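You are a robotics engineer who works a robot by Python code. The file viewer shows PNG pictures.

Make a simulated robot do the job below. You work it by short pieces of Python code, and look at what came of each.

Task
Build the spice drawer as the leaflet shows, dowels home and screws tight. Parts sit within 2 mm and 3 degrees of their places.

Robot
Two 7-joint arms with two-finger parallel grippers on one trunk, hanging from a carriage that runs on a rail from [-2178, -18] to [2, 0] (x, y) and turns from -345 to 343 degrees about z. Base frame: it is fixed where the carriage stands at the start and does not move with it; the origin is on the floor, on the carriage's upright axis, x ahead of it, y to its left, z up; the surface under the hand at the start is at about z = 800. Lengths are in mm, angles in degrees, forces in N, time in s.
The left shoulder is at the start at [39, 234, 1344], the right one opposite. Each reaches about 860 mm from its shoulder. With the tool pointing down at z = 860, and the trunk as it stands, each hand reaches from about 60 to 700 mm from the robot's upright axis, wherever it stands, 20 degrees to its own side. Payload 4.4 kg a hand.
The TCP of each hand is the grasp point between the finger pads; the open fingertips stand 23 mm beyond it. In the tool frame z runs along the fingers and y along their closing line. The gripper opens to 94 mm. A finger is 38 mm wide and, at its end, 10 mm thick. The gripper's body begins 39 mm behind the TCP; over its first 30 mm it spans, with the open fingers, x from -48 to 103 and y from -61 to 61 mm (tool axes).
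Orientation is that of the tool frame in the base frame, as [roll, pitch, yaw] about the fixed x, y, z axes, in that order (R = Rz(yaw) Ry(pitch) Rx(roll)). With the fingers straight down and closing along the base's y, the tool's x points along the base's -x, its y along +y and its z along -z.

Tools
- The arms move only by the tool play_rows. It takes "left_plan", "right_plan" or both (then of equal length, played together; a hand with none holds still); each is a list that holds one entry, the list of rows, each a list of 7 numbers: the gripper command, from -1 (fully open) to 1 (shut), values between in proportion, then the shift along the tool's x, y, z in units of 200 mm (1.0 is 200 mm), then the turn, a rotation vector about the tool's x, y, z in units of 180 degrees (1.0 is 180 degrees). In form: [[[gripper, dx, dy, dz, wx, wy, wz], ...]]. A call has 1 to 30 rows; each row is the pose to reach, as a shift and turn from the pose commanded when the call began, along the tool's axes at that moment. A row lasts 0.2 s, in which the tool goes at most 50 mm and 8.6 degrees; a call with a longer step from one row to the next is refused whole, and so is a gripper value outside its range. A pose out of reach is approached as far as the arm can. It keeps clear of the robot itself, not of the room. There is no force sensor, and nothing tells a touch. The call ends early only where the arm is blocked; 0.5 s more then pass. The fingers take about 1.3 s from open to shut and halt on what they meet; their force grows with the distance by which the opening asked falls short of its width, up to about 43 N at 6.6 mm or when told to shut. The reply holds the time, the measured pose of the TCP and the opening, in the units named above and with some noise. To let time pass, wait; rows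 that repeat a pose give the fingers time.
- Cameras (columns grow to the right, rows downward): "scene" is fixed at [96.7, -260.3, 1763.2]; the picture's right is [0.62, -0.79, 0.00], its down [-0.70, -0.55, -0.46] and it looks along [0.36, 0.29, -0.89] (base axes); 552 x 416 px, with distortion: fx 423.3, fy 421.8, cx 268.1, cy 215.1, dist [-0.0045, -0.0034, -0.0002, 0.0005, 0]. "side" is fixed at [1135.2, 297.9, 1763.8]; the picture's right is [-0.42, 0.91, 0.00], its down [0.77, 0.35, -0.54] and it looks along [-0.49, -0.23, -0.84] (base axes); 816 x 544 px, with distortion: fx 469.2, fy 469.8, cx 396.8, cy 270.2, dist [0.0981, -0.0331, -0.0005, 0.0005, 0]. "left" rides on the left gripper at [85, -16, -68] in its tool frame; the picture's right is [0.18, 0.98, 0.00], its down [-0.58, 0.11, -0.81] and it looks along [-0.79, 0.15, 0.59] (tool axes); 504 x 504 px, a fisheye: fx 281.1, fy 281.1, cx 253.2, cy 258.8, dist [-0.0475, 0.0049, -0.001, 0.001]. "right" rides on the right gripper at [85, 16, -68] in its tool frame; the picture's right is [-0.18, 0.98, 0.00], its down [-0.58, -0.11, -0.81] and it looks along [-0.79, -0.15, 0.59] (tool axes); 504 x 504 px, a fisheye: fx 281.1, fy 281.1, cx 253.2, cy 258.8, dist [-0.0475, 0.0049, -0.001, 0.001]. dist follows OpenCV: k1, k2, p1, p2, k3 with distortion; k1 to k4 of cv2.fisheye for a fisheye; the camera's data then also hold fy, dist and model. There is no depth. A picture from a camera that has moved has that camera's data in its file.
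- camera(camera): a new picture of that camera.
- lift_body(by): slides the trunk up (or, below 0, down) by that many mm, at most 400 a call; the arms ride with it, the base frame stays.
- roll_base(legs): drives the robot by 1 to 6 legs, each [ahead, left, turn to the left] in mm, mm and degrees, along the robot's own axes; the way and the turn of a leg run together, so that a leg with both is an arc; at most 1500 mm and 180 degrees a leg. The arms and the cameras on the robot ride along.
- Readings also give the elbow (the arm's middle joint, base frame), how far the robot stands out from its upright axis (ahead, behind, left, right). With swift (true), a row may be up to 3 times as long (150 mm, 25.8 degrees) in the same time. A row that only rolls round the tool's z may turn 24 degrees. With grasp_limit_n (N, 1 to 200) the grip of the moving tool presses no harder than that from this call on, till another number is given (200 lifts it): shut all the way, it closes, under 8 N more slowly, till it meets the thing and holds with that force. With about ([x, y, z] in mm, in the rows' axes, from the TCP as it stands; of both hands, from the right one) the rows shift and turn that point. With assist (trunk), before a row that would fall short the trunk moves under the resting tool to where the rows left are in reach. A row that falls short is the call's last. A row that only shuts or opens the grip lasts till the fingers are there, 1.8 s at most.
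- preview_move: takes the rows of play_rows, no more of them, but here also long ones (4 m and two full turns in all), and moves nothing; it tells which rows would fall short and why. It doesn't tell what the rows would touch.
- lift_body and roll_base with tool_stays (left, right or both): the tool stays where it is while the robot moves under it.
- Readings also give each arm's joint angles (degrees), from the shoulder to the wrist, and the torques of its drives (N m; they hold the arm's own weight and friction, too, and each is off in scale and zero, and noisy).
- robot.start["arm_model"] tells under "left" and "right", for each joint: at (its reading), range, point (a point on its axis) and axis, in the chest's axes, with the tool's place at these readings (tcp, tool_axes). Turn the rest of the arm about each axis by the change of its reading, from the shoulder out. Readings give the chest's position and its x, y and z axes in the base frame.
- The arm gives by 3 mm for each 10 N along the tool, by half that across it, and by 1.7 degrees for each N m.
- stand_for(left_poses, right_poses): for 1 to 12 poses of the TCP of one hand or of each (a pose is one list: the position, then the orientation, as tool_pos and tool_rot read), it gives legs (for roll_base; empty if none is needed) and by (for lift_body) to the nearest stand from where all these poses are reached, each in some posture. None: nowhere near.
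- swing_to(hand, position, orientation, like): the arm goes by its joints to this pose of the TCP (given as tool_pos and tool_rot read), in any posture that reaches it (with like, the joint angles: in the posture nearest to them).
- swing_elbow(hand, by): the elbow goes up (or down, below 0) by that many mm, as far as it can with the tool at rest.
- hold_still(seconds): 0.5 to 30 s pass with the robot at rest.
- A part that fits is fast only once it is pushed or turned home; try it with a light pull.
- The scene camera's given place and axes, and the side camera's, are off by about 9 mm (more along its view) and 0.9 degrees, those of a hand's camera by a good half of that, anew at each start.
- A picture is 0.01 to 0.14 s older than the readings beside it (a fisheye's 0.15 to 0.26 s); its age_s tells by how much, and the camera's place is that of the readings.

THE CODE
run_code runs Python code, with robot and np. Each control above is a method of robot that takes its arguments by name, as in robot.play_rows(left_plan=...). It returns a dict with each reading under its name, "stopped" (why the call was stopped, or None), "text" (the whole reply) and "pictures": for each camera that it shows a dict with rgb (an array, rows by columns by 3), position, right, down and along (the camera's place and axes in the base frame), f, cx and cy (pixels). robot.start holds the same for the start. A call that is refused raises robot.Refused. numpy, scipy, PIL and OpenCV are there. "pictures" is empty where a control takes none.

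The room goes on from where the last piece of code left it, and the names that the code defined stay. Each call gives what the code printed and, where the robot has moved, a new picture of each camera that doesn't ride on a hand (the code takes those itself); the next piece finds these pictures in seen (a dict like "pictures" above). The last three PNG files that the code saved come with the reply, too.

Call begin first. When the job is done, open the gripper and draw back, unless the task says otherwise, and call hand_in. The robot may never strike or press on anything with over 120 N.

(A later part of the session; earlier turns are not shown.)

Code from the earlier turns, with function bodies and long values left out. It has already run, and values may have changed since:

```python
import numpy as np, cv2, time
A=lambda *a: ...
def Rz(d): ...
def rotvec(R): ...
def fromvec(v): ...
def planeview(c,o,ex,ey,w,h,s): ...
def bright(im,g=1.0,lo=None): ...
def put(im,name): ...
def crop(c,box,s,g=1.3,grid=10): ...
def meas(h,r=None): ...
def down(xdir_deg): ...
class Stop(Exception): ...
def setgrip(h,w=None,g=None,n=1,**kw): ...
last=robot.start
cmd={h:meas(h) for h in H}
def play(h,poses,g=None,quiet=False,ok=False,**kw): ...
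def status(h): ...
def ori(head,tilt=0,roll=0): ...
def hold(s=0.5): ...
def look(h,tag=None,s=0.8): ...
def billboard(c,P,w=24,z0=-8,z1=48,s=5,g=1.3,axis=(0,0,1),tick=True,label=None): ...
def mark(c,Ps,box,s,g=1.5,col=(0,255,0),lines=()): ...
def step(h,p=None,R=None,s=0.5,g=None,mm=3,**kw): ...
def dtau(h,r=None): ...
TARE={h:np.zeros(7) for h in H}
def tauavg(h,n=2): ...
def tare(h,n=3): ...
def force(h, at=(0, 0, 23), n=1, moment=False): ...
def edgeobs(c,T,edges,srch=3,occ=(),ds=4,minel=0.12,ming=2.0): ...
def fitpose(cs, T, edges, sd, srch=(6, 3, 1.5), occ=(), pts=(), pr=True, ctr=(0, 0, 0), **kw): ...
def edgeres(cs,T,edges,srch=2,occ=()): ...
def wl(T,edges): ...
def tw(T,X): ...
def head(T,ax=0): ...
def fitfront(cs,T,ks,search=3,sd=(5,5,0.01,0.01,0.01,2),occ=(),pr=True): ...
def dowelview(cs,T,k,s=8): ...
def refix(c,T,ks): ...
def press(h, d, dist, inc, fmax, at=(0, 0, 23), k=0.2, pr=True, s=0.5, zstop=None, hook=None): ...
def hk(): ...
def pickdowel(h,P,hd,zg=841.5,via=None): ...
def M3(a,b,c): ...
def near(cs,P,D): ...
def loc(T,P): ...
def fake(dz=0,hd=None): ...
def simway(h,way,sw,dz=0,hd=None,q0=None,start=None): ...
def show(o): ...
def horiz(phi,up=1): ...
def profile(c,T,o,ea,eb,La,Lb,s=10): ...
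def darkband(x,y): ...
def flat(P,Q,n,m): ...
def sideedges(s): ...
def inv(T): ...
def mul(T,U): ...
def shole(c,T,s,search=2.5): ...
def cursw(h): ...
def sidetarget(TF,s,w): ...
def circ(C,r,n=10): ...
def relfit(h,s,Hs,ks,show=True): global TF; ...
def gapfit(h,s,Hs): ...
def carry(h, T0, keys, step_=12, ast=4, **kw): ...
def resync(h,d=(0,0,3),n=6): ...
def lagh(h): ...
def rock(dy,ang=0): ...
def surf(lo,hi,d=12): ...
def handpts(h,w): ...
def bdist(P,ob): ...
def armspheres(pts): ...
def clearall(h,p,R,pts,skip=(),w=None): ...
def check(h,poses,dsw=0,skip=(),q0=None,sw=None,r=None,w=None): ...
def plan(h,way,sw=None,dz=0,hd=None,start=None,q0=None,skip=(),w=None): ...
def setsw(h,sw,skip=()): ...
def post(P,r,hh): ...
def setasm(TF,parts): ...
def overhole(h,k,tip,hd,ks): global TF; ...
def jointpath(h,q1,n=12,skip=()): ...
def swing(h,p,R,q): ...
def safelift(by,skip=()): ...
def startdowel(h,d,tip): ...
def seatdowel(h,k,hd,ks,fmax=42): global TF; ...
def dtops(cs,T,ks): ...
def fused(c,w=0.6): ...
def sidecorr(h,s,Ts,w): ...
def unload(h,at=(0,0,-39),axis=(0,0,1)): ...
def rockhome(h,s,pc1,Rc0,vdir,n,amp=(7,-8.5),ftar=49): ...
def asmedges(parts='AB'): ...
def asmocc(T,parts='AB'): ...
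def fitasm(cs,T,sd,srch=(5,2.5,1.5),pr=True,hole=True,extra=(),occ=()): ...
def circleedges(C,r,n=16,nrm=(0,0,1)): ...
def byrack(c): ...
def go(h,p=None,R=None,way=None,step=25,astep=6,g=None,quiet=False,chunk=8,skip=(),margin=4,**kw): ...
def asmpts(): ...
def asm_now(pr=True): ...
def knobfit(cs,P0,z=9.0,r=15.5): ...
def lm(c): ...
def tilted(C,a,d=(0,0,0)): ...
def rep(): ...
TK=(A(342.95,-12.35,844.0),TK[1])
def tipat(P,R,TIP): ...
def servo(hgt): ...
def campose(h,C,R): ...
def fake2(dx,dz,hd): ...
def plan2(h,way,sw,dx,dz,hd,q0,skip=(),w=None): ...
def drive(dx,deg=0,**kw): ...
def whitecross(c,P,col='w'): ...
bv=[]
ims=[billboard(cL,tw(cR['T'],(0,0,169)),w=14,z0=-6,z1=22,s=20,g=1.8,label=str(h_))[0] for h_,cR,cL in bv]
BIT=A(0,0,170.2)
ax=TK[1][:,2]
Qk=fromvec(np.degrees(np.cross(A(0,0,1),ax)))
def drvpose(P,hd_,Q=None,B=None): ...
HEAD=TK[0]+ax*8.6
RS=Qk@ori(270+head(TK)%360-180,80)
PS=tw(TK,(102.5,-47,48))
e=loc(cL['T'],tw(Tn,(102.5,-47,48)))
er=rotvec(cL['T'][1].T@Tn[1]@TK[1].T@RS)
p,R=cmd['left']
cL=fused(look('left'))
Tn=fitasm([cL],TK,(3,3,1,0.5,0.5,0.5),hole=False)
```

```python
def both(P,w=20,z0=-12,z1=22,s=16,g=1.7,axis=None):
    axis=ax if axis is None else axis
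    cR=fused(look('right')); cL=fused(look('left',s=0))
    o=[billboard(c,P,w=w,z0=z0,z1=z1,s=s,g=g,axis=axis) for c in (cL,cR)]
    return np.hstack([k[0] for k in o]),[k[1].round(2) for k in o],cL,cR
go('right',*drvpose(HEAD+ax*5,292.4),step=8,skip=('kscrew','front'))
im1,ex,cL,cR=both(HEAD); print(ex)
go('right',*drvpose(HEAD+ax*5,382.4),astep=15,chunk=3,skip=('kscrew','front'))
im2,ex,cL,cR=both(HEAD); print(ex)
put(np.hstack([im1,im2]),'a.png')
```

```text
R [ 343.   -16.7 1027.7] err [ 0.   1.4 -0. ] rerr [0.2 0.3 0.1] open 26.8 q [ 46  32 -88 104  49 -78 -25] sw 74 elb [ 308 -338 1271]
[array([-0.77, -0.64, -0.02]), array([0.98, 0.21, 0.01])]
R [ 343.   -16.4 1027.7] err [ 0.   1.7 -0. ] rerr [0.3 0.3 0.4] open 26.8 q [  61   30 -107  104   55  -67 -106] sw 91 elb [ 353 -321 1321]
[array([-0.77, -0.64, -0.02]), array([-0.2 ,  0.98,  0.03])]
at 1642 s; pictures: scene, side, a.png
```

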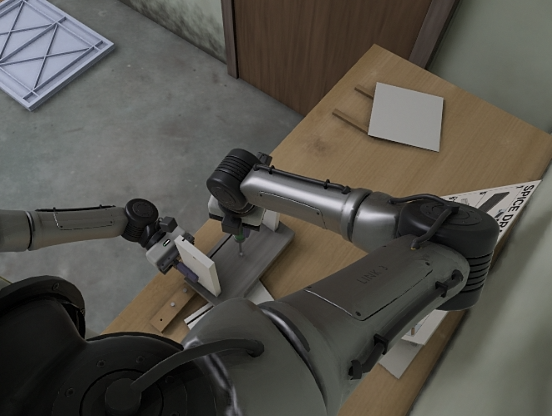

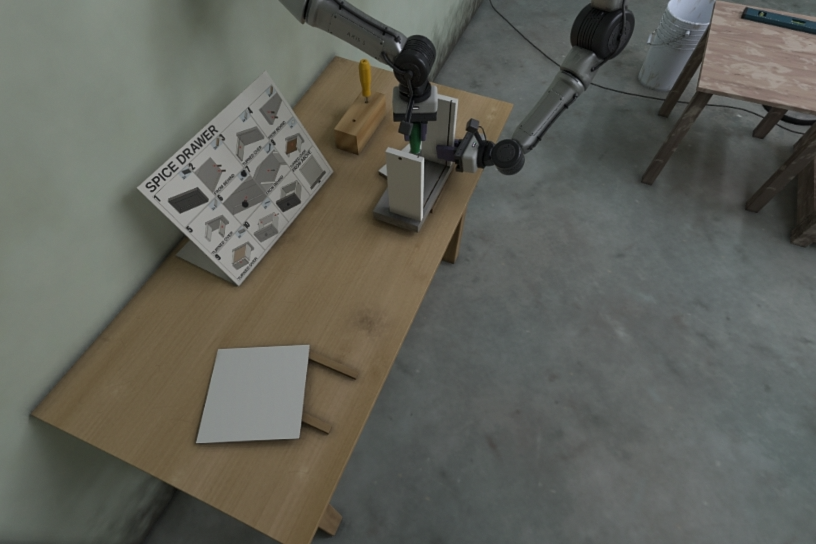

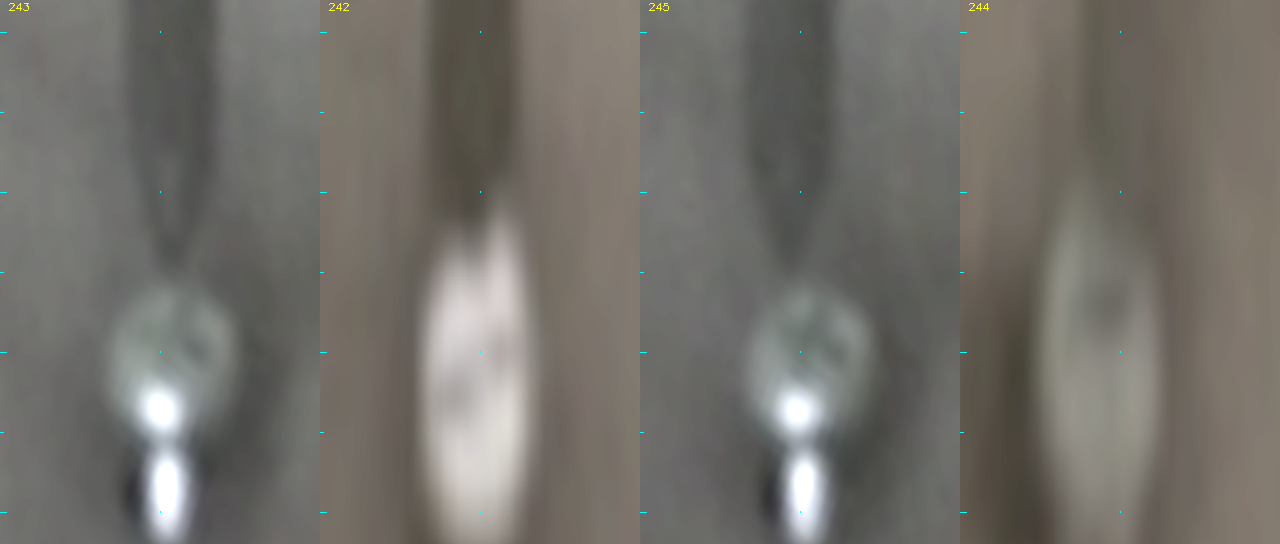

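```python
tare('right')
step('right',cmd['right'][0]+A(-0.39,-1.3,0)-ax*2.5)
im1,ex,cL,cR=both(HEAD)
log=press('right',-ax,10,1.0,7,at=BIT,k=0.3)
im2,ex,cL,cR=both(HEAD); status('right')
print('tip h',(tw(meas('right'),BIT)-HEAD)@ax, force('left',at=(0,0,0),moment=True).round(2))
put(np.hstack([im1,im2]),'a.png')
```

```text
1.0 cmd [ 342.6  -19.3 1024.2] at [ 342.1  -18.  1023.6] F [ 0.   0.1 -0.2] 
 2.0 cmd [ 342.6  -19.2 1023.2] at [ 342.   -18.  1023.1] F [-0.1 -0.3  0.6] 
 3.0 cmd [ 342.6  -19.2 1022.2] at [ 342.1  -19.9 1021.9] F [-0.   0.1  0.1] 
 4.0 cmd [ 342.6  -19.2 1021.2] at [ 341.6  -19.  1020. ] F [0.1 0.1 0.2] 
 5.0 cmd [ 342.6  -19.1 1020.2] at [ 341.8  -18.9 1019.6] F [ 0.  -0.   0.6] 
 6.0 cmd [ 342.6  -19.1 1019.2] at [ 341.1  -18.7 1020.2] F [ 0.1  0.2 -1. ] 
 7.0 cmd [ 342.6  -19.1 1018.2] at [ 341.2  -19.3 1018.5] F [0.  0.1 1.2] 
 8.0 cmd [ 342.6  -19.  1017.2] at [ 341.4  -19.2 1018.5] F [ 0.1 -0.2  3.4] 
 9.0 cmd [ 342.6  -19.  1016.2] at [ 343.1  -18.  1017.7] F [-0.  -0.3  6. ] 
10.0 cmd [ 342.6  -19.  1015.2] at [ 343.1  -18.  1017.7] F [-0.1  0.1  7.5] 
WARN cmd off [1.1 1.  3.5]
R [ 343.2  -18.  1017.7] err [0.6 1.  2.5] rerr [0.2 0.1 0.2] open 26.8 q [  60   30 -107  103   54  -66 -106] sw 91 elb [ 350 -319 1321]
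tip h -5.006614558700451 [-3.26  0.2   3.83  0.81 -0.19  0.49]
at 1656 s; pictures: scene, side, a.png
```

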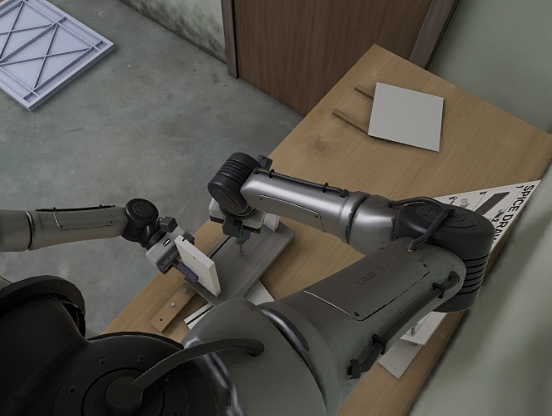

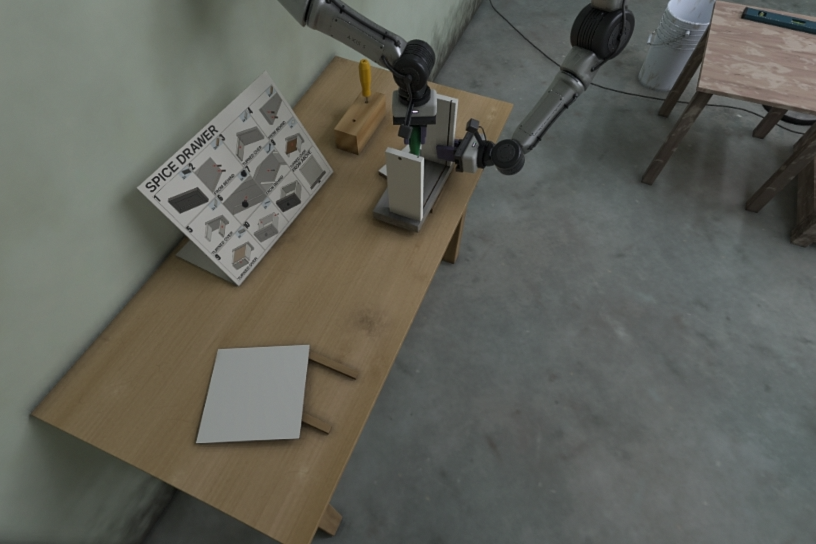

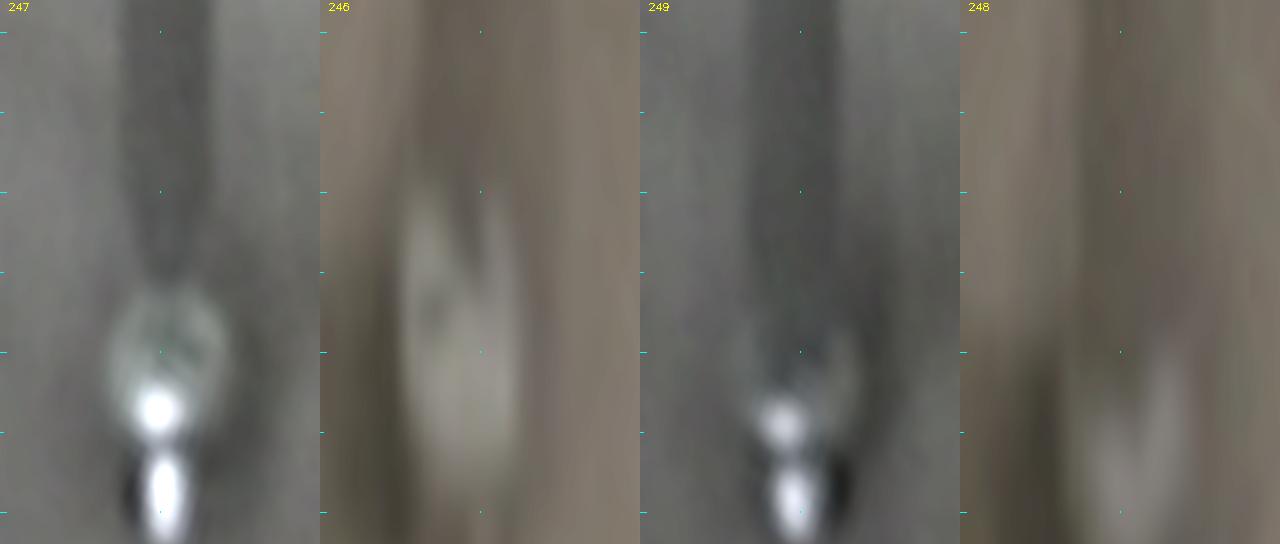

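```python
def roll(h,deg,per=20,s=0.5,check_=True):
    # positive = clockwise seen from behind the tool
    p,R=cmd[h]; n=max(1,int(np.ceil(abs(deg)/per))); ps=[(p,R@Rz(deg*(i+1)/n)) for i in range(n)]
    for k in range(0,n,4):
        ch=ps[k:k+4]
        if check_:
            sg=-np.sign(deg)*(1 if h=='right' else -1)
            o=min([check(h,ch,d,SKIPD) for d in (0,sg*len(ch)*6.5)],key=lambda o:o[0][0][1])
            if o[0][0][1]<3 or o[2][6]<2: print('CLEAR',o); status(h); raise Stop('roll clearance')
        play(h,ch,None,quiet=True)
    if s: hold(s)
SKIPD=('kscrew','front','knob')
def drep(h='right',P0=None,axis=None):
    P0=HEAD if P0 is None else P0; axis=ax if axis is None else axis
    w=force(h,at=BIT,moment=True); f=force(h,at=BIT); pm,Rm=meas(h); t7=(dtau(h)-TARE[h])[6]
    print('hd %4.0f'%(head(cmd[h])%360),'tip %.1f'%((tw((pm,Rm),BIT)-P0)@axis),'F',f.round(1),'t7 %.2f'%t7,'lag %.1f'%rotvec(Rm.T@cmd[h][1])[2],'q7',round(last[h+'_joint angles'][6]),'q6',round(last[h+'_joint angles'][5]),'sw',round(cursw(h)))
    return f,t7
step('right',cmd['right'][0]-ax*1.0); drep()
for i in range(6):
    roll('right',45); drep()
im2,ex,cL,cR=both(HEAD); put(im2,'a.png')
```

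```text
hd   22 tip -3.2 F [ 0.2 -0.6  9.8] t7 -0.01 lag 0.3 q7 -106 q6 -66 sw 91
hd  337 tip -3.2 F [ 0.  -0.5 11. ] t7 -0.04 lag 0.3 q7 -66 q6 -71 sw 83
hd  292 tip -3.3 F [-0.3  0.1 10.1] t7 -0.02 lag 0.5 q7 -26 q6 -77 sw 74
hd  247 tip -3.5 F [-0.4  0.1 10.2] t7 -0.03 lag 0.5 q7 14 q6 -82 sw 65
hd  202 tip -3.6 F [ 0.  -0.2 10.7] t7 0.05 lag 0.1 q7 52 q6 -88 sw 54
hd  157 tip -3.7 F [-0.3 -0.3 10.9] t7 -0.04 lag 0.5 q7 90 q6 -93 sw 43
hd  112 tip -5.2 F [-0.5 -0.3  9.5] t7 -0.02 lag 0.1 q7 125 q6 -98 sw 30
WARN cmd off [0.8 0.  4. ]
at 1666 s; pictures: scene, side, a.png
```

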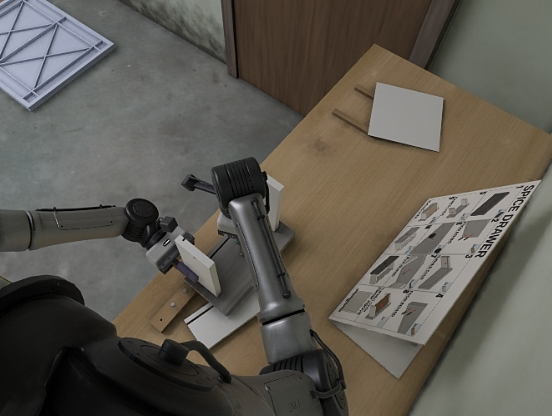

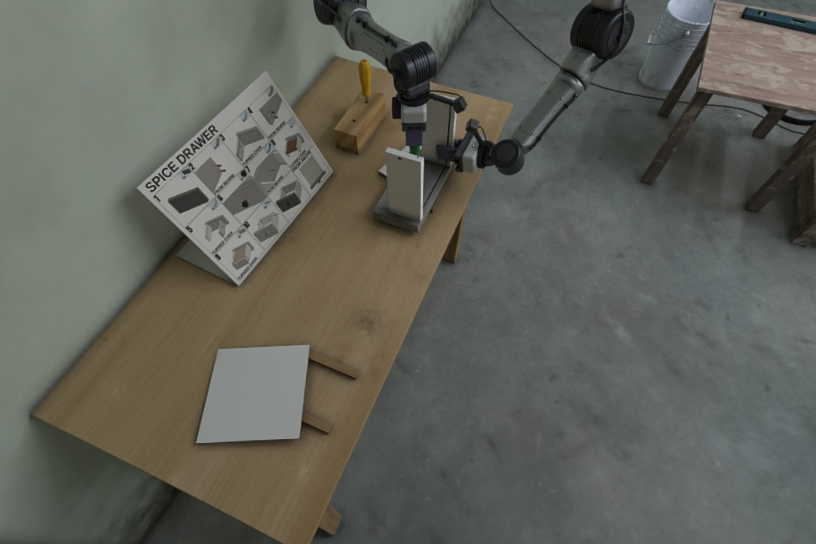

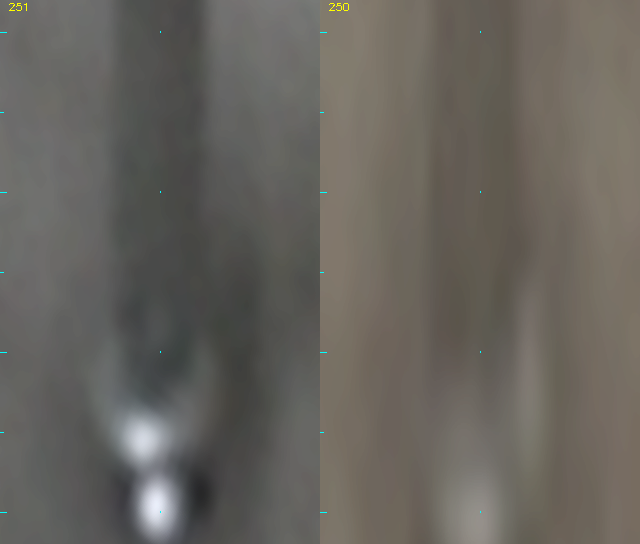

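```python
def headshot():
    c=fused(look('left',s=0)); return billboard(c,HEAD,w=16,z0=-14,z1=8,s=16,g=1.9,axis=ax)[0]
ims=[headshot()]
for i in range(2):
    roll('right',-270); drep(); ims.append(headshot())
    roll('right',270); drep(); ims.append(headshot())
put(np.hstack(ims),'a.png')
```

```text
hd   22 tip -4.7 F [-0.4 -0.5 10.6] t7 -0.02 lag 0.2 q7 -106 q6 -66 sw 91
hd  112 tip -5.7 F [-0.3 -0.   9.3] t7 -0.04 lag 0.6 q7 125 q6 -98 sw 30
hd   22 tip -4.3 F [-0.1 -0.5 11.3] t7 -0.06 lag 0.3 q7 -106 q6 -65 sw 92
hd  112 tip -4.6 F [ 0.5 -0.3  8.9] t7 -0.00 lag 0.6 q7 126 q6 -98 sw 31
at 1686 s; pictures: scene, side, a.png
```

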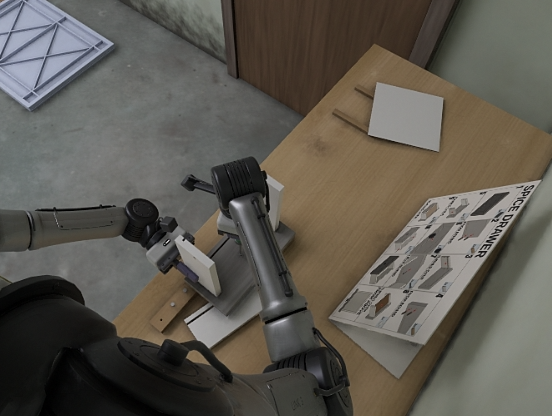

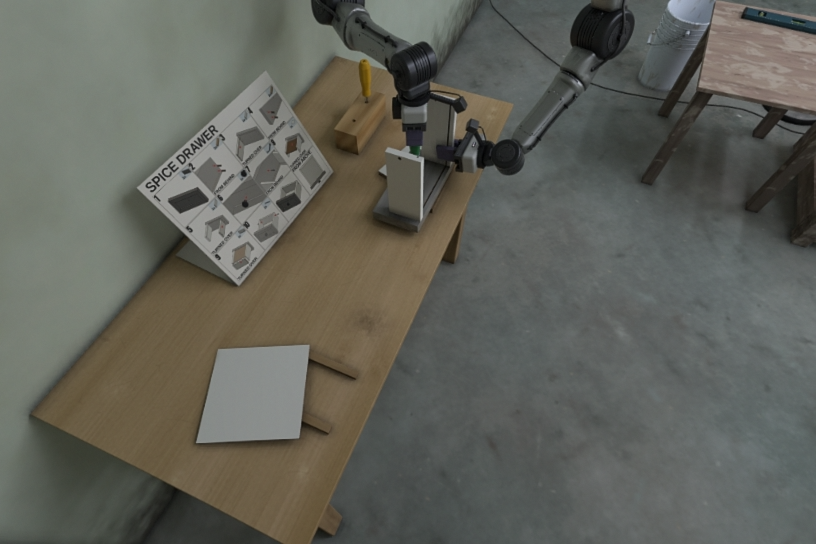

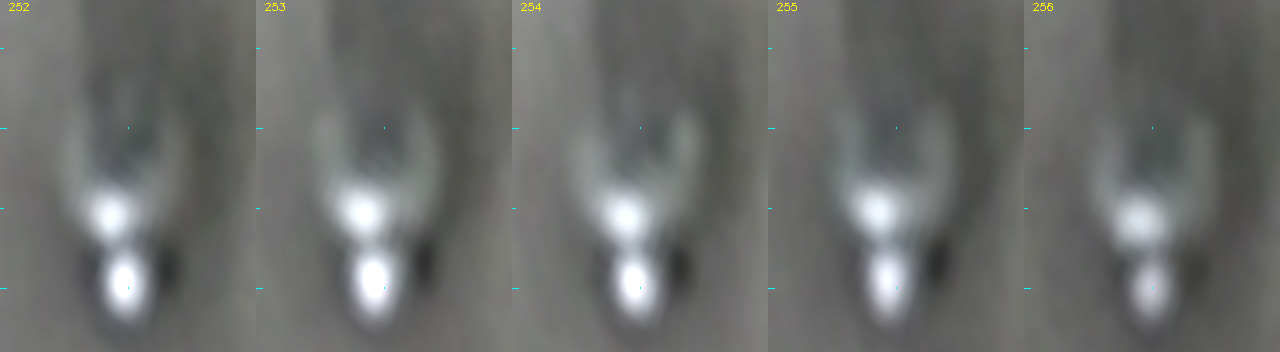

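```python
def restroke(deg=270,adv=0.52,lift_=10,axis=None,fmax=13):
    axis=ax if axis is None else axis
    p,R=cmd['right']
    step('right',p+axis*lift_,R,mm=4,s=0)
    roll('right',-deg,s=0.5)
    R=cmd['right'][1]
    step('right',p+axis*2-axis*adv,R,mm=3); f1=force('right',at=BIT)@axis
    step('right',p-axis*adv,R,mm=2); f,t=drep()
    return f@axis
ims=[]
for i in range(3):
    f=restroke(); ims.append(headshot())
    if f>14: print('not seated?'); break
    roll('right',270); drep(); ims.append(headshot())
put(np.hstack(ims),'a.png')
```

```text
hd   22 tip -4.4 F [-0.4 -0.2 10.6] t7 -0.01 lag 0.2 q7 -106 q6 -65 sw 92
hd  112 tip -5.0 F [ 0.1 -0.3  8.7] t7 -0.02 lag 0.4 q7 125 q6 -98 sw 30
hd   22 tip -4.4 F [-0.6 -0.6 11.2] t7 -0.00 lag 0.1 q7 -106 q6 -65 sw 92
hd  112 tip -5.7 F [-0.2 -0.7  8.4] t7 -0.00 lag 0.5 q7 124 q6 -98 sw 29
hd   22 tip -4.8 F [0.4 0.1 8.5] t7 -0.02 lag 0.2 q7 -106 q6 -66 sw 90
hd  112 tip -5.4 F [ 0.3 -0.7  8.4] t7 -0.00 lag 0.6 q7 124 q6 -98 sw 29
at 1726 s; pictures: scene, side, a.png
```

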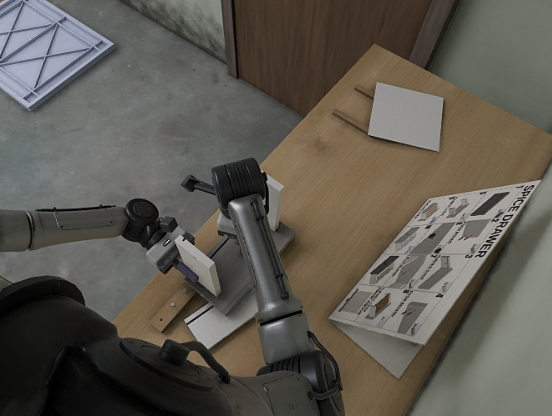

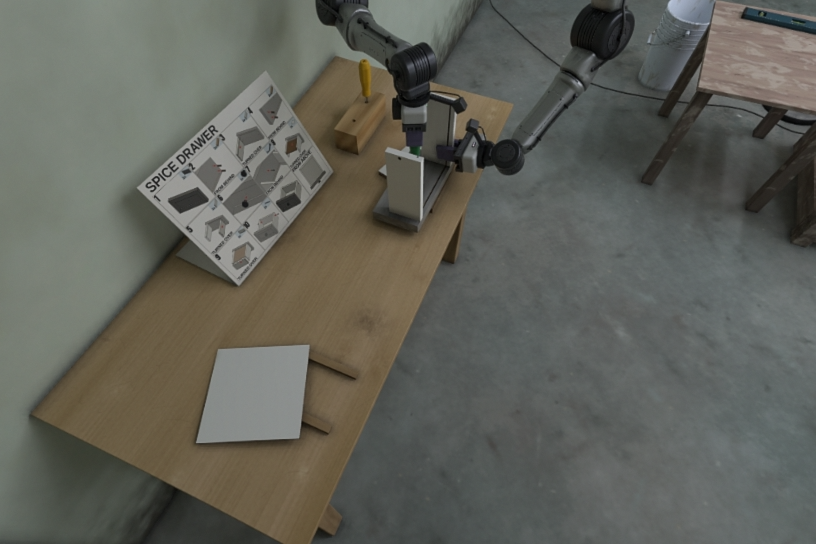

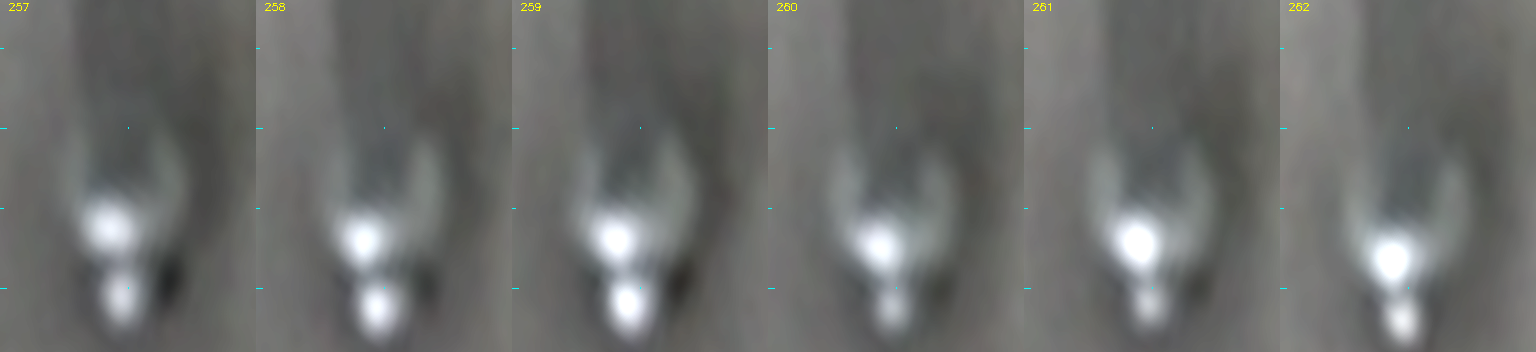

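```python
def drivestroke(deg=270,inc=45,tmax=0.15,pr=False):
    done=0
    while done<deg-1e-6:
        d=min(inc,deg-done); roll('right',d,per=23); done+=d
        t=(dtau('right')-TARE['right'])[6]
        if pr or abs(t)>tmax*0.6: drep()
        if abs(t)>tmax: return done,t
    return done,t
ims=[]
for i in range(6):
    f=restroke()
    if f>14: print('not seated?'); break
    done,t=drivestroke(); print('stroke',i,done,end=' '); drep(); ims.append(headshot())
    if done<270 or abs(t)>0.15: break
put(np.hstack(ims),'a.png')
```

```text
hd   22 tip -5.5 F [-0.3  0.   8.7] t7 0.01 lag 0.1 q7 -106 q6 -66 sw 90
stroke 0 270 hd  112 tip -7.5 F [-0.3 -0.2  9.4] t7 0.04 lag 0.1 q7 124 q6 -99 sw 28
hd   22 tip -6.7 F [-0.4 -0.8  8.4] t7 -0.08 lag -0.1 q7 -107 q6 -66 sw 90
stroke 1 270 hd  112 tip -7.1 F [ 0.  -0.6  8.8] t7 -0.03 lag 0.3 q7 123 q6 -98 sw 28
hd   22 tip -6.4 F [-0.7 -0.3  9. ] t7 0.06 lag 0.1 q7 -108 q6 -67 sw 89
stroke 2 270 hd  112 tip -7.3 F [-0.1 -0.7  9.6] t7 -0.03 lag 0.1 q7 123 q6 -99 sw 27
hd   22 tip -6.9 F [-0.8 -0.8  8.8] t7 -0.03 lag 0.3 q7 -108 q6 -67 sw 89
stroke 3 270 hd  112 tip -8.3 F [ 0.1 -1.1  8.4] t7 -0.00 lag 0.2 q7 122 q6 -99 sw 26
hd   22 tip -8.8 F [-0.5 -0.8  8.8] t7 0.03 lag 0.0 q7 -108 q6 -67 sw 89
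stroke 4 270 hd  112 tip -7.8 F [-0.3 -0.3  7.9] t7 0.01 lag -0.0 q7 122 q6 -99 sw 25
hd   22 tip -9.2 F [-0.5 -0.5  9. ] t7 -0.03 lag 0.1 q7 -108 q6 -67 sw 88
stroke 5 270 hd  112 tip -9.2 F [ 0.1 -0.4  8.6] t7 -0.02 lag 0.4 q7 120 q6 -99 sw 24
at 1823 s; pictures: scene, side, a.png
```

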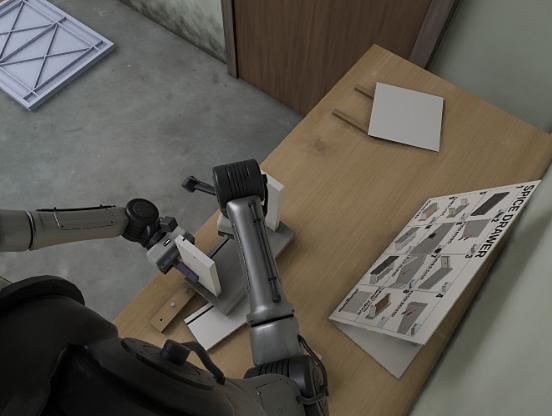

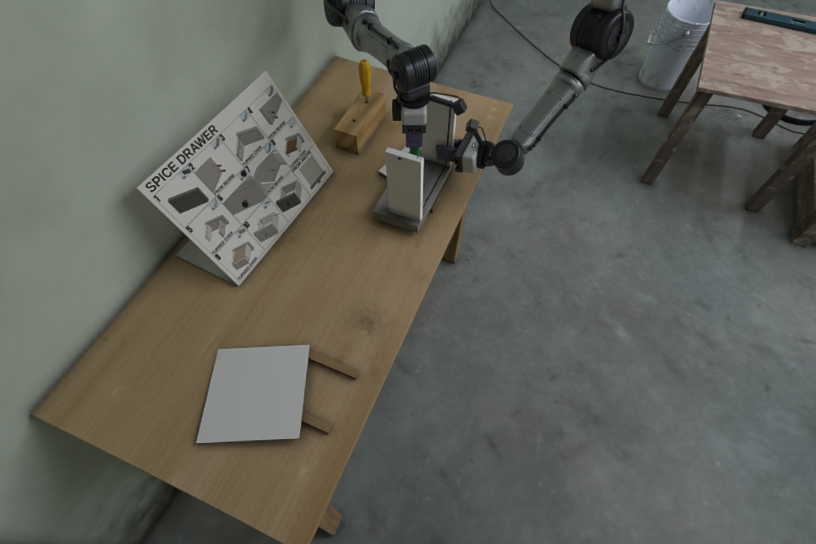

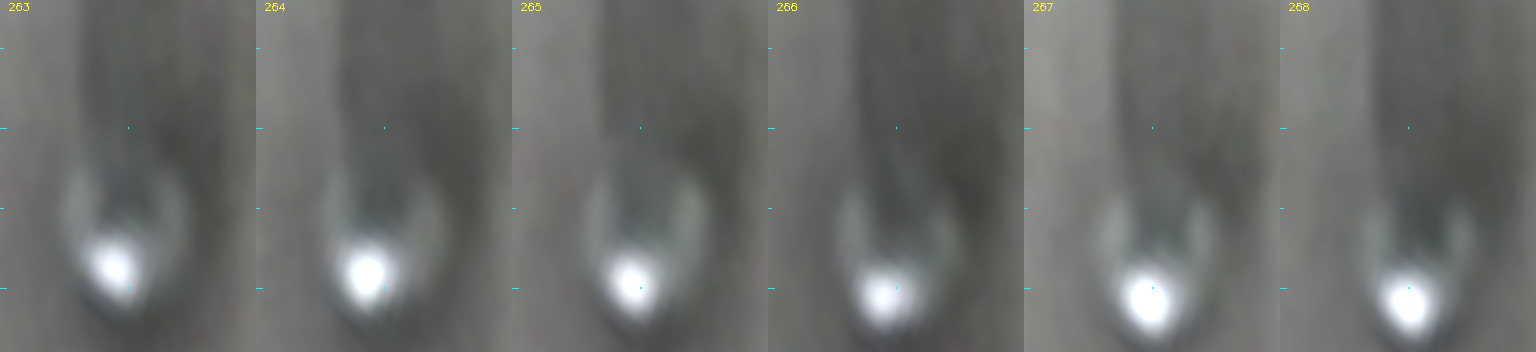

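```python
ims=[headshot()]
for i in range(2):
    f=restroke(adv=0.5 if i==0 else 0)
    if f>14: print('not seated?'); break
    done,t=drivestroke(inc=45,pr=True); ims.append(headshot())
    if done<270 or abs(t)>0.15: break
print(force('left',at=(0,0,0),moment=True).round(2))
put(np.hstack(ims),'a.png')
```

```text
hd   22 tip -9.9 F [-0.7 -0.9  8.3] t7 -0.01 lag 0.1 q7 -108 q6 -67 sw 89
hd  337 tip -8.7 F [-0.4 -0.5  8.3] t7 0.01 lag 0.4 q7 -68 q6 -73 sw 79
hd  292 tip -10.3 F [-0.9 -0.3 10.8] t7 -0.00 lag 0.4 q7 -28 q6 -78 sw 70
hd  247 tip -10.4 F [-0.6 -0.9 10.2] t7 -0.03 lag 0.5 q7 12 q6 -83 sw 61
hd  202 tip -10.5 F [-0.3 -0.4  7.8] t7 -0.01 lag 0.0 q7 50 q6 -89 sw 50
hd  157 tip -10.6 F [-0.1 -0.5 10.1] t7 0.06 lag 0.4 q7 86 q6 -94 sw 38
hd  112 tip -10.6 F [-0.1 -0.6  8.6] t7 0.13 lag 0.9 q7 120 q6 -99 sw 25
hd   22 tip -10.8 F [-0.5 -0.5  8.5] t7 0.07 lag 0.3 q7 -108 q6 -68 sw 88
hd  337 tip -10.5 F [-0.3 -0.3  8.1] t7 0.21 lag 0.9 q7 -69 q6 -73 sw 79
[ 1.95  0.11 -3.37 -0.54 -0.04 -0.49]
at 1849 s; pictures: scene, side, a.png
```

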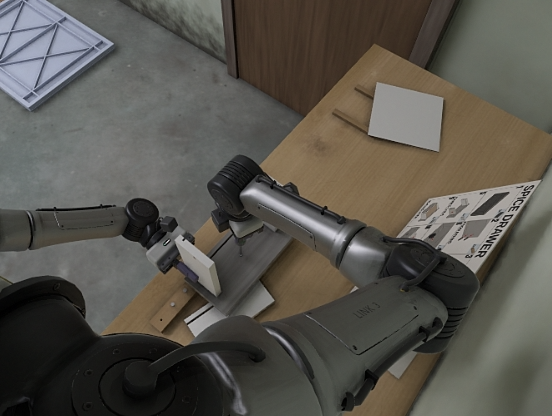

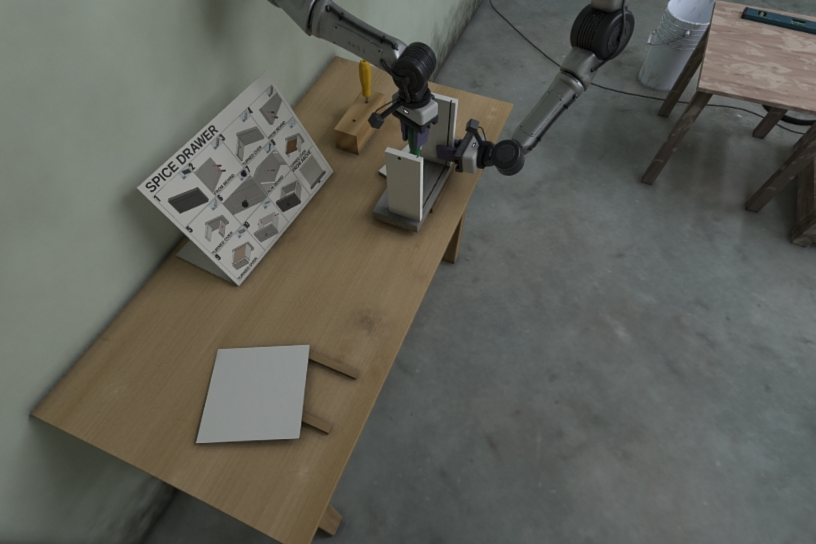

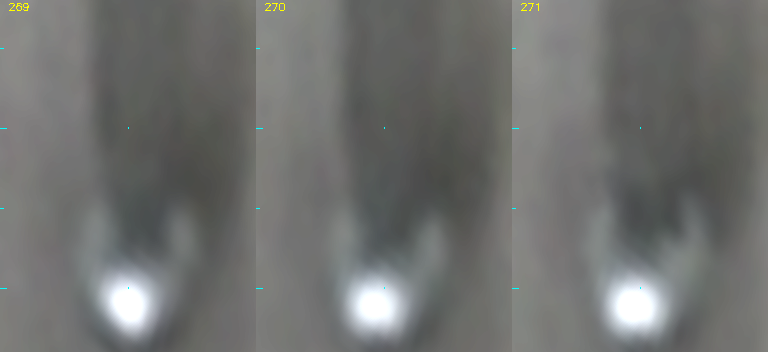

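```python
log=press('right',-ax,4,1.3,17,at=BIT,k=0.3)
def t7(n=3): return (tauavg('right',n)-TARE['right'])[6]
for i in range(10):
    roll('right',15); f,t=drep(); t=t7(2); print('      t7 %.2f'%t, 'left',force('left',at=(0,0,0),moment=True).round(2))
    if t>0.6: break
```

```text
1.3 cmd [ 342.6  -18.7 1007.7] at [ 343.2  -18.1 1012.3] F [-1.3 -0.6 12. ] 
 2.6 cmd [ 342.4  -18.7 1006.4] at [ 343.   -17.9 1012.3] F [-1.6 -0.9 15.4] 
 3.9 cmd [ 342.2  -18.8 1005.1] at [ 342.7  -18.1 1012.3] F [-1.2 -0.9 17.7] 
hd  322 tip -10.7 F [-1.3 -1.1 17.3] t7 0.43 lag 1.0 q7 -55 q6 -75 sw 76
      t7 0.40 left [ 0.9   1.   -2.66 -0.35 -0.09 -0.4 ]
hd  307 tip -10.7 F [-1.  -1.3 18.2] t7 0.44 lag 1.1 q7 -42 q6 -77 sw 73
      t7 0.45 left [-1.71  1.63  1.12  0.51 -0.13  0.19]
hd  292 tip -10.7 F [-0.9 -0.6 17.4] t7 0.56 lag 1.3 q7 -29 q6 -79 sw 70
      t7 0.50 left [-2.81  2.19  2.69  0.82 -0.26  0.4 ]
hd  277 tip -10.8 F [-0.6 -1.2 17.8] t7 0.46 lag 1.2 q7 -16 q6 -80 sw 67
      t7 0.48 left [-0.8   1.65  0.64  0.6  -0.08 -0.01]
hd  262 tip -10.8 F [-1.1 -1.5 17.8] t7 0.61 lag 1.3 q7 -3 q6 -82 sw 63
      t7 0.61 left [-0.04  0.97 -0.12  0.57 -0.09 -0.  ]
at 1860 s; pictures: scene, side
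```

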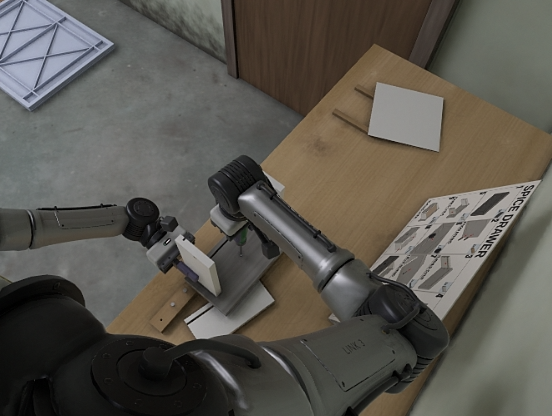

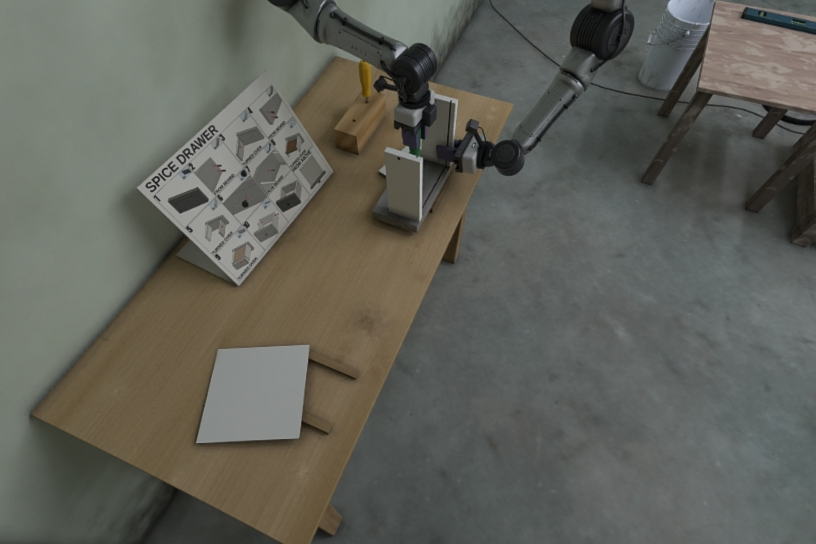

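```python
print(last['right_opening'], last['left_opening'])
ims=[crop(look('right'),(190,70,320,330),2.5,1.4)]
log=press('right',-ax,2.6,1.3,24,at=BIT,k=0.3)
for i in range(6):
    roll('right',10); f,t=drep(); t=t7(3); print('      t7 %.2f'%t, last['right_opening'],'left',force('left',at=(0,0,0),moment=True).round(2))
    if t>0.85: break
ims.append(crop(look('right'),(190,70,320,330),2.5,1.4))
cL=fused(look('left')); Tn=fitasm([cL],TK,(3,3,1,1,1,2),hole=False)
put(np.hstack(ims+[cv2.resize(headshot(),(473,650))]),'a.png')
```

```text
26.8 14.6
 1.3 cmd [ 342.1  -18.8 1003.8] at [ 343.6  -16.5 1012.1] F [-1.1 -1.4 19.9] 
 2.6 cmd [ 341.9  -18.9 1002.5] at [ 343.9  -16.6 1012.1] F [-1.4 -1.7 21.7] 
hd  252 tip -10.7 F [-1.2 -1.9 21.9] t7 0.62 lag 1.4 q7 6 q6 -84 sw 61
      t7 0.64 26.8 left [ 1.21  2.28 -2.19 -0.14 -0.08 -0.51]
hd  242 tip -10.6 F [-0.6 -1.6 21.6] t7 0.69 lag 1.5 q7 14 q6 -84 sw 60
      t7 0.64 26.8 left [-1.71  2.4   1.37  0.87 -0.2   0.24]
hd  232 tip -10.0 F [-0.8 -1.3 21.9] t7 0.81 lag 1.7 q7 22 q6 -85 sw 57
      t7 0.73 26.8 left [ 1.56  1.73 -2.5   0.16  0.06 -0.5 ]
hd  222 tip -10.5 F [-0.7 -1.5 22.1] t7 0.79 lag 1.8 q7 31 q6 -87 sw 55
      t7 0.72 26.8 left [ 0.8   1.76 -1.23  0.39 -0.03 -0.33]
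hd  212 tip -10.3 F [-0.6 -1.6 23.7] t7 0.76 lag 1.8 q7 39 q6 -88 sw 52
      t7 0.72 26.8 left [-2.18  2.1   1.78  0.87 -0.19  0.38]
hd  202 tip -10.5 F [ 0.1 -0.5 21.4] t7 0.35 lag 1.6 q7 48 q6 -90 sw 49
      t7 0.58 26.9 left [ 0.01  1.87 -1.15  0.33 -0.12 -0.04]
asm [343.82 -13.28 839.77] head 178.53 up [ 0.52  3.06 57.21] holes 0
at 1878 s; pictures: scene, side, a.png
```

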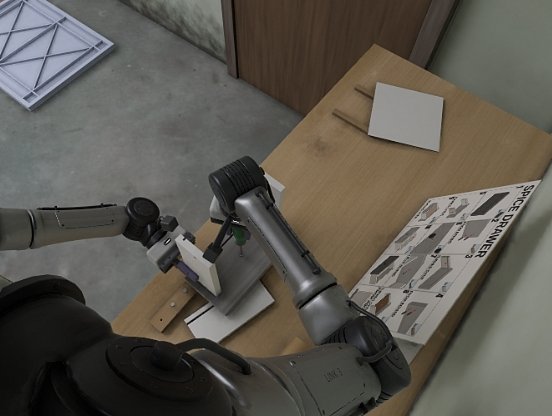

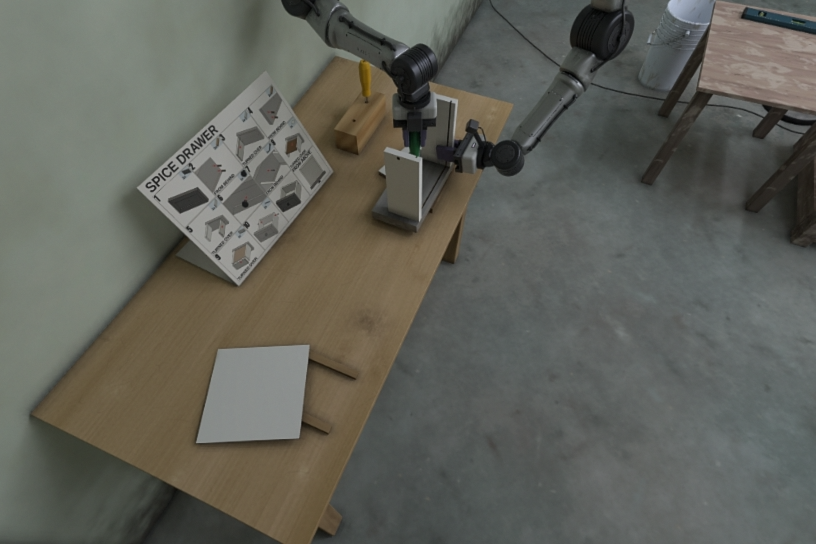

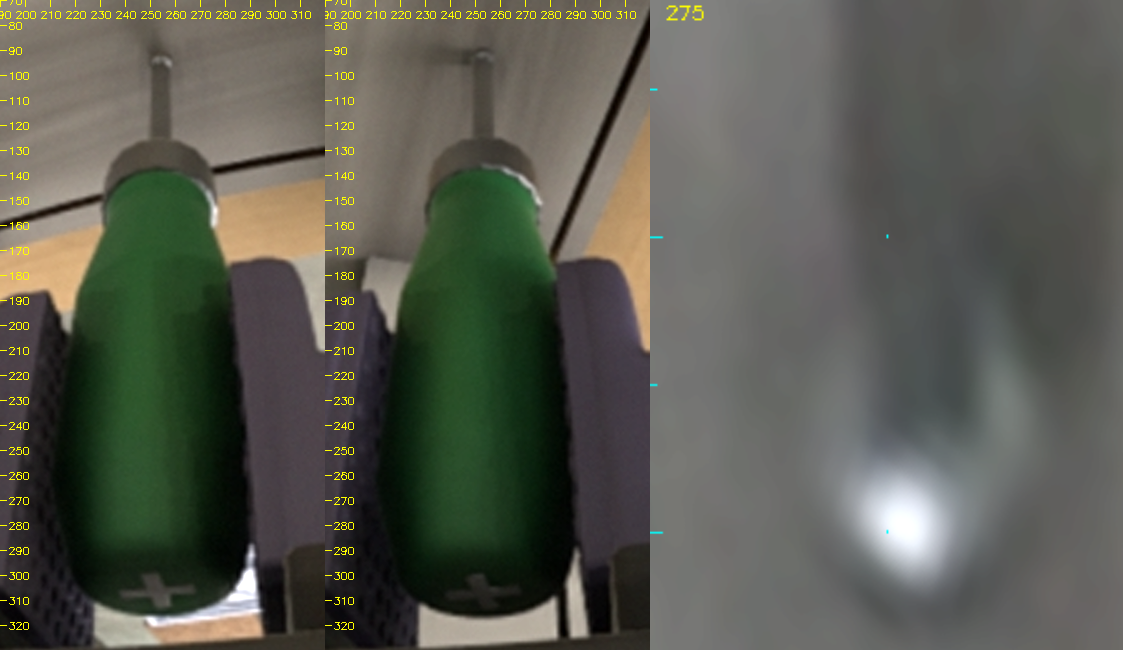

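```python
roll('right',-3); drep()
unload('right',at=BIT,axis=ax)
p,R=cmd['right']; step('right',p+ax*22,R,mm=4)
cL=fused(look('left')); cR=fused(look('right'))
Tn=fitasm([cL],TK,(3,3,1,1,1,2),hole=False,srch=(9,5,2.5,1.5)); Tn2=fitasm([cR],TK,(3,3,1,1,1,2),hole=False,srch=(9,5,2.5,1.5))
ims=[bright(planeview(c,TK[0]+ax*2.5+A(-10,10,0),A(1,0,0),A(0,-1,0),20,20,20),1.9) for c in (cL,cR)]
put(np.hstack(ims),'a.png')
put(np.hstack([mark(cL,[],(0,0,504,360),1.8,lines=wl(Tn,asmedges())),mark(cR,[],(0,0,504,360),1.8,lines=wl(Tn2,asmedges()))]),'l.png')
```

```text
hd  205 tip -10.1 F [-0.3 -1.  21.1] t7 -0.02 lag 0.2 q7 46 q6 -89 sw 50
unloaded [ 0.3 -0.4  1.6] err [0.  1.7 0.7]
asm [342.77 -13.78 843.41] head 179.41 up [ 0.1  -1.53 57.28] holes 0
asm [342.25 -13.06 843.51] head 179.33 up [-0.33 -0.52 57.29] holes 0
at 1887 s; pictures: scene, side, a.png, l.png
```

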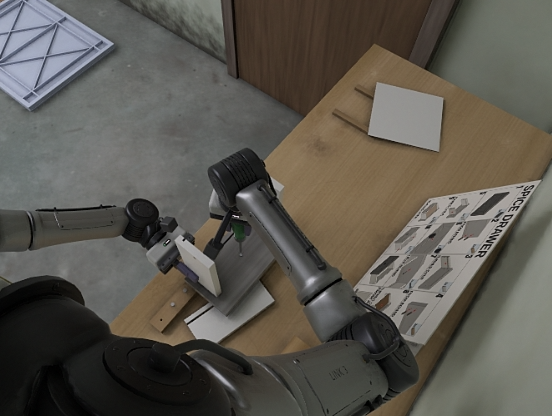

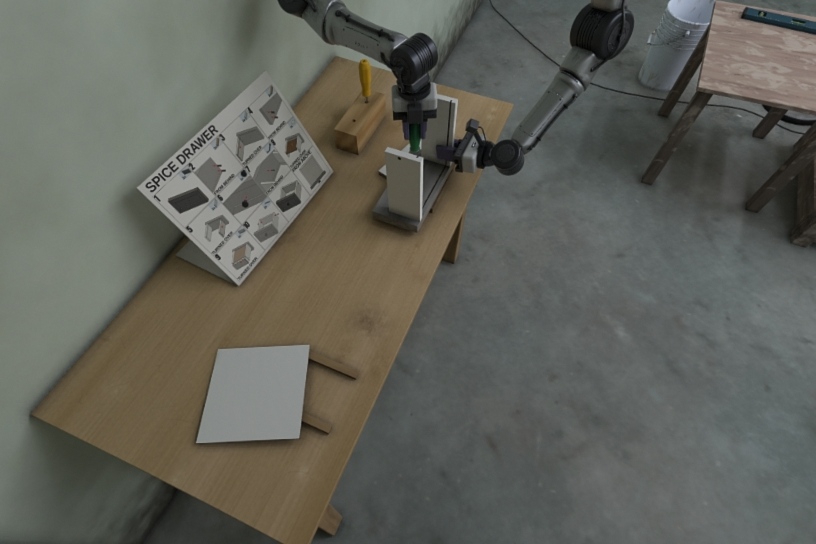

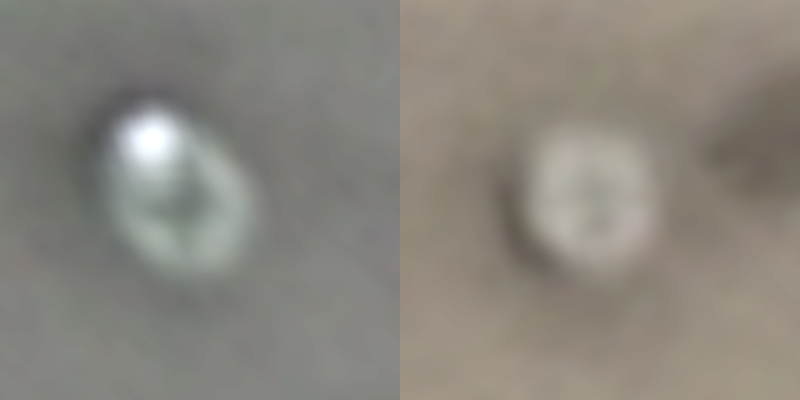

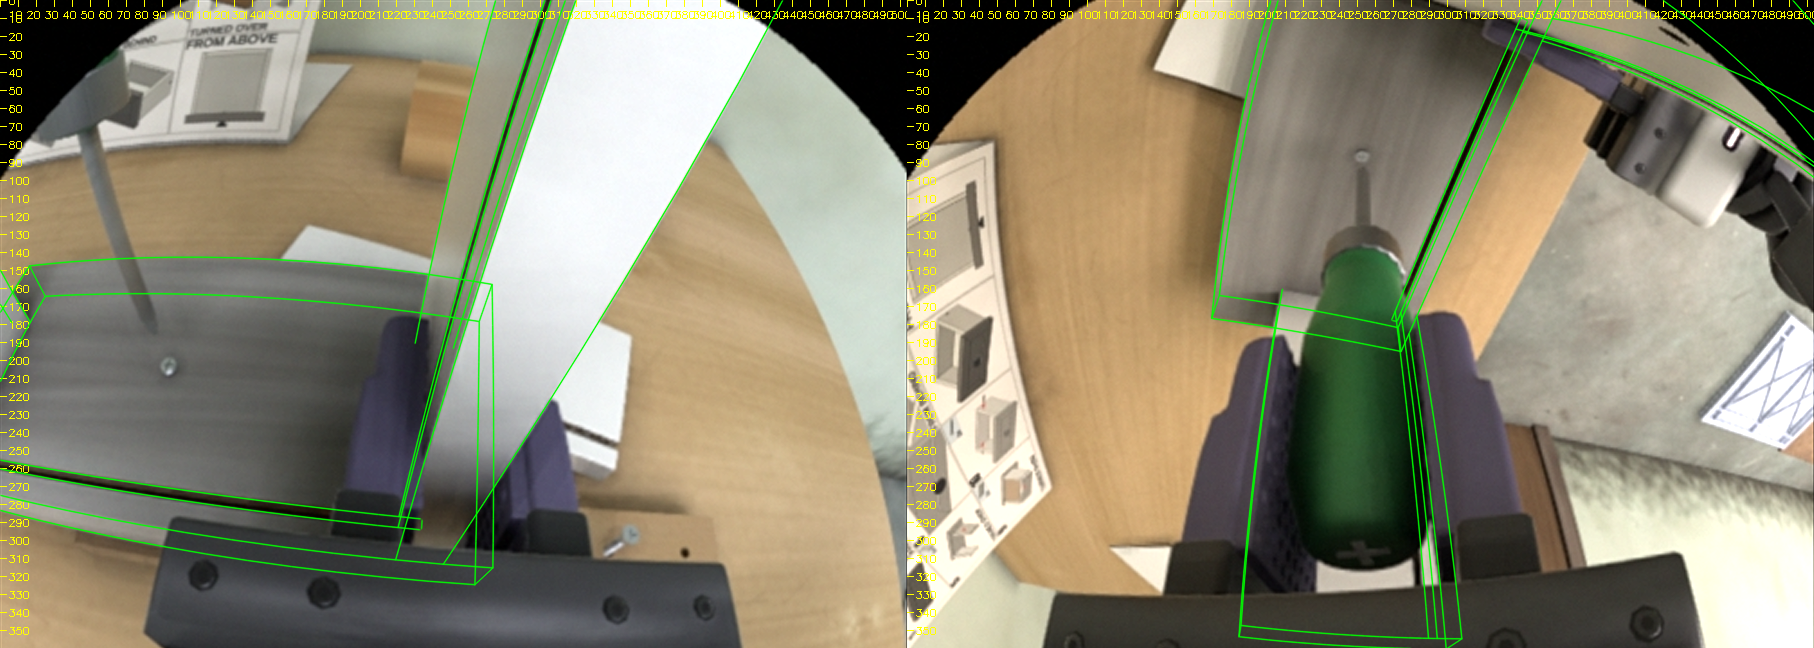

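```python
PDRV=cmd['right']
setsw('right',35)
go('right',A(400,-140,1075),down(190),step=15)
setgrip('left',40)
PSG=cmd['left']
go('left',PSG[0]+A(0,60,0),PSG[1],step=12,skip=('sideB',))
setgrip('left',94)
Rv=ori(270,40)
go('left',way=[(A(327,110,900),ori(270,60)),(A(327,30,884),Rv)],step=15)
cL=fused(look('left')); TK2=fitasm([cL],TK,(3,3,1,1,1,2),hole=False,srch=(9,5,2.5,1.5))
def topview_(c,P,w=16,s=25,g=1.9): return bright(planeview(c,A(P)+A(-w/2,w/2,0),A(1,0,0),A(0,-1,0),w,w,s),g)
kh1=cL
put(np.hstack([topview_(cL,TK2[0]+ax*2.8),cv2.resize(mark(cL,[],(0,0,504,504),1,lines=wl(TK2,asmedges())),(400,400))]),'a.png')
```

```text
sw 50 -> 35
R [ 400.8 -139.9 1074.4] err [ 0.8  0.1 -0.6] rerr [-0.   0.1 -0. ] open 26.8 q [  15   32  -33  109   36 -103   40] sw 44 elb [ 183 -375 1191]
L [242.   33.6 893. ] err [ 1.3  0.1 -0.5] rerr [-0.2  0.1 -0.4] open 39.6 q [  9   9 -46  55 109 -64  58] sw 28 elb [  10  291 1134]
L [240.8  94.6 893.7] err [0.1 1.1 0.2] rerr [-0.2  0.1 -0.4] open 39.6 q [  9  14 -43  56 111 -68  56] sw 37 elb [   4  320 1137]
L [240.7  94.3 893.7] err [-0.   0.8  0.2] rerr [-0.2  0.1 -0.4] open 94.1 q [  9  14 -43  56 111 -68  56] sw 37 elb [   4  320 1137]
L [327.6  29.7 883. ] err [ 0.6 -0.3 -1. ] rerr [-0.2  0.  -0.1] open 94.1 q [ 24  10 -66  61  72 -47 104] sw 44 elb [  97  304 1165]
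asm [342.74 -13.56 844.09] head 179.49 up [ 0.18 -1.67 57.28] holes 0
at 1898 s; pictures: scene, side, a.png
```

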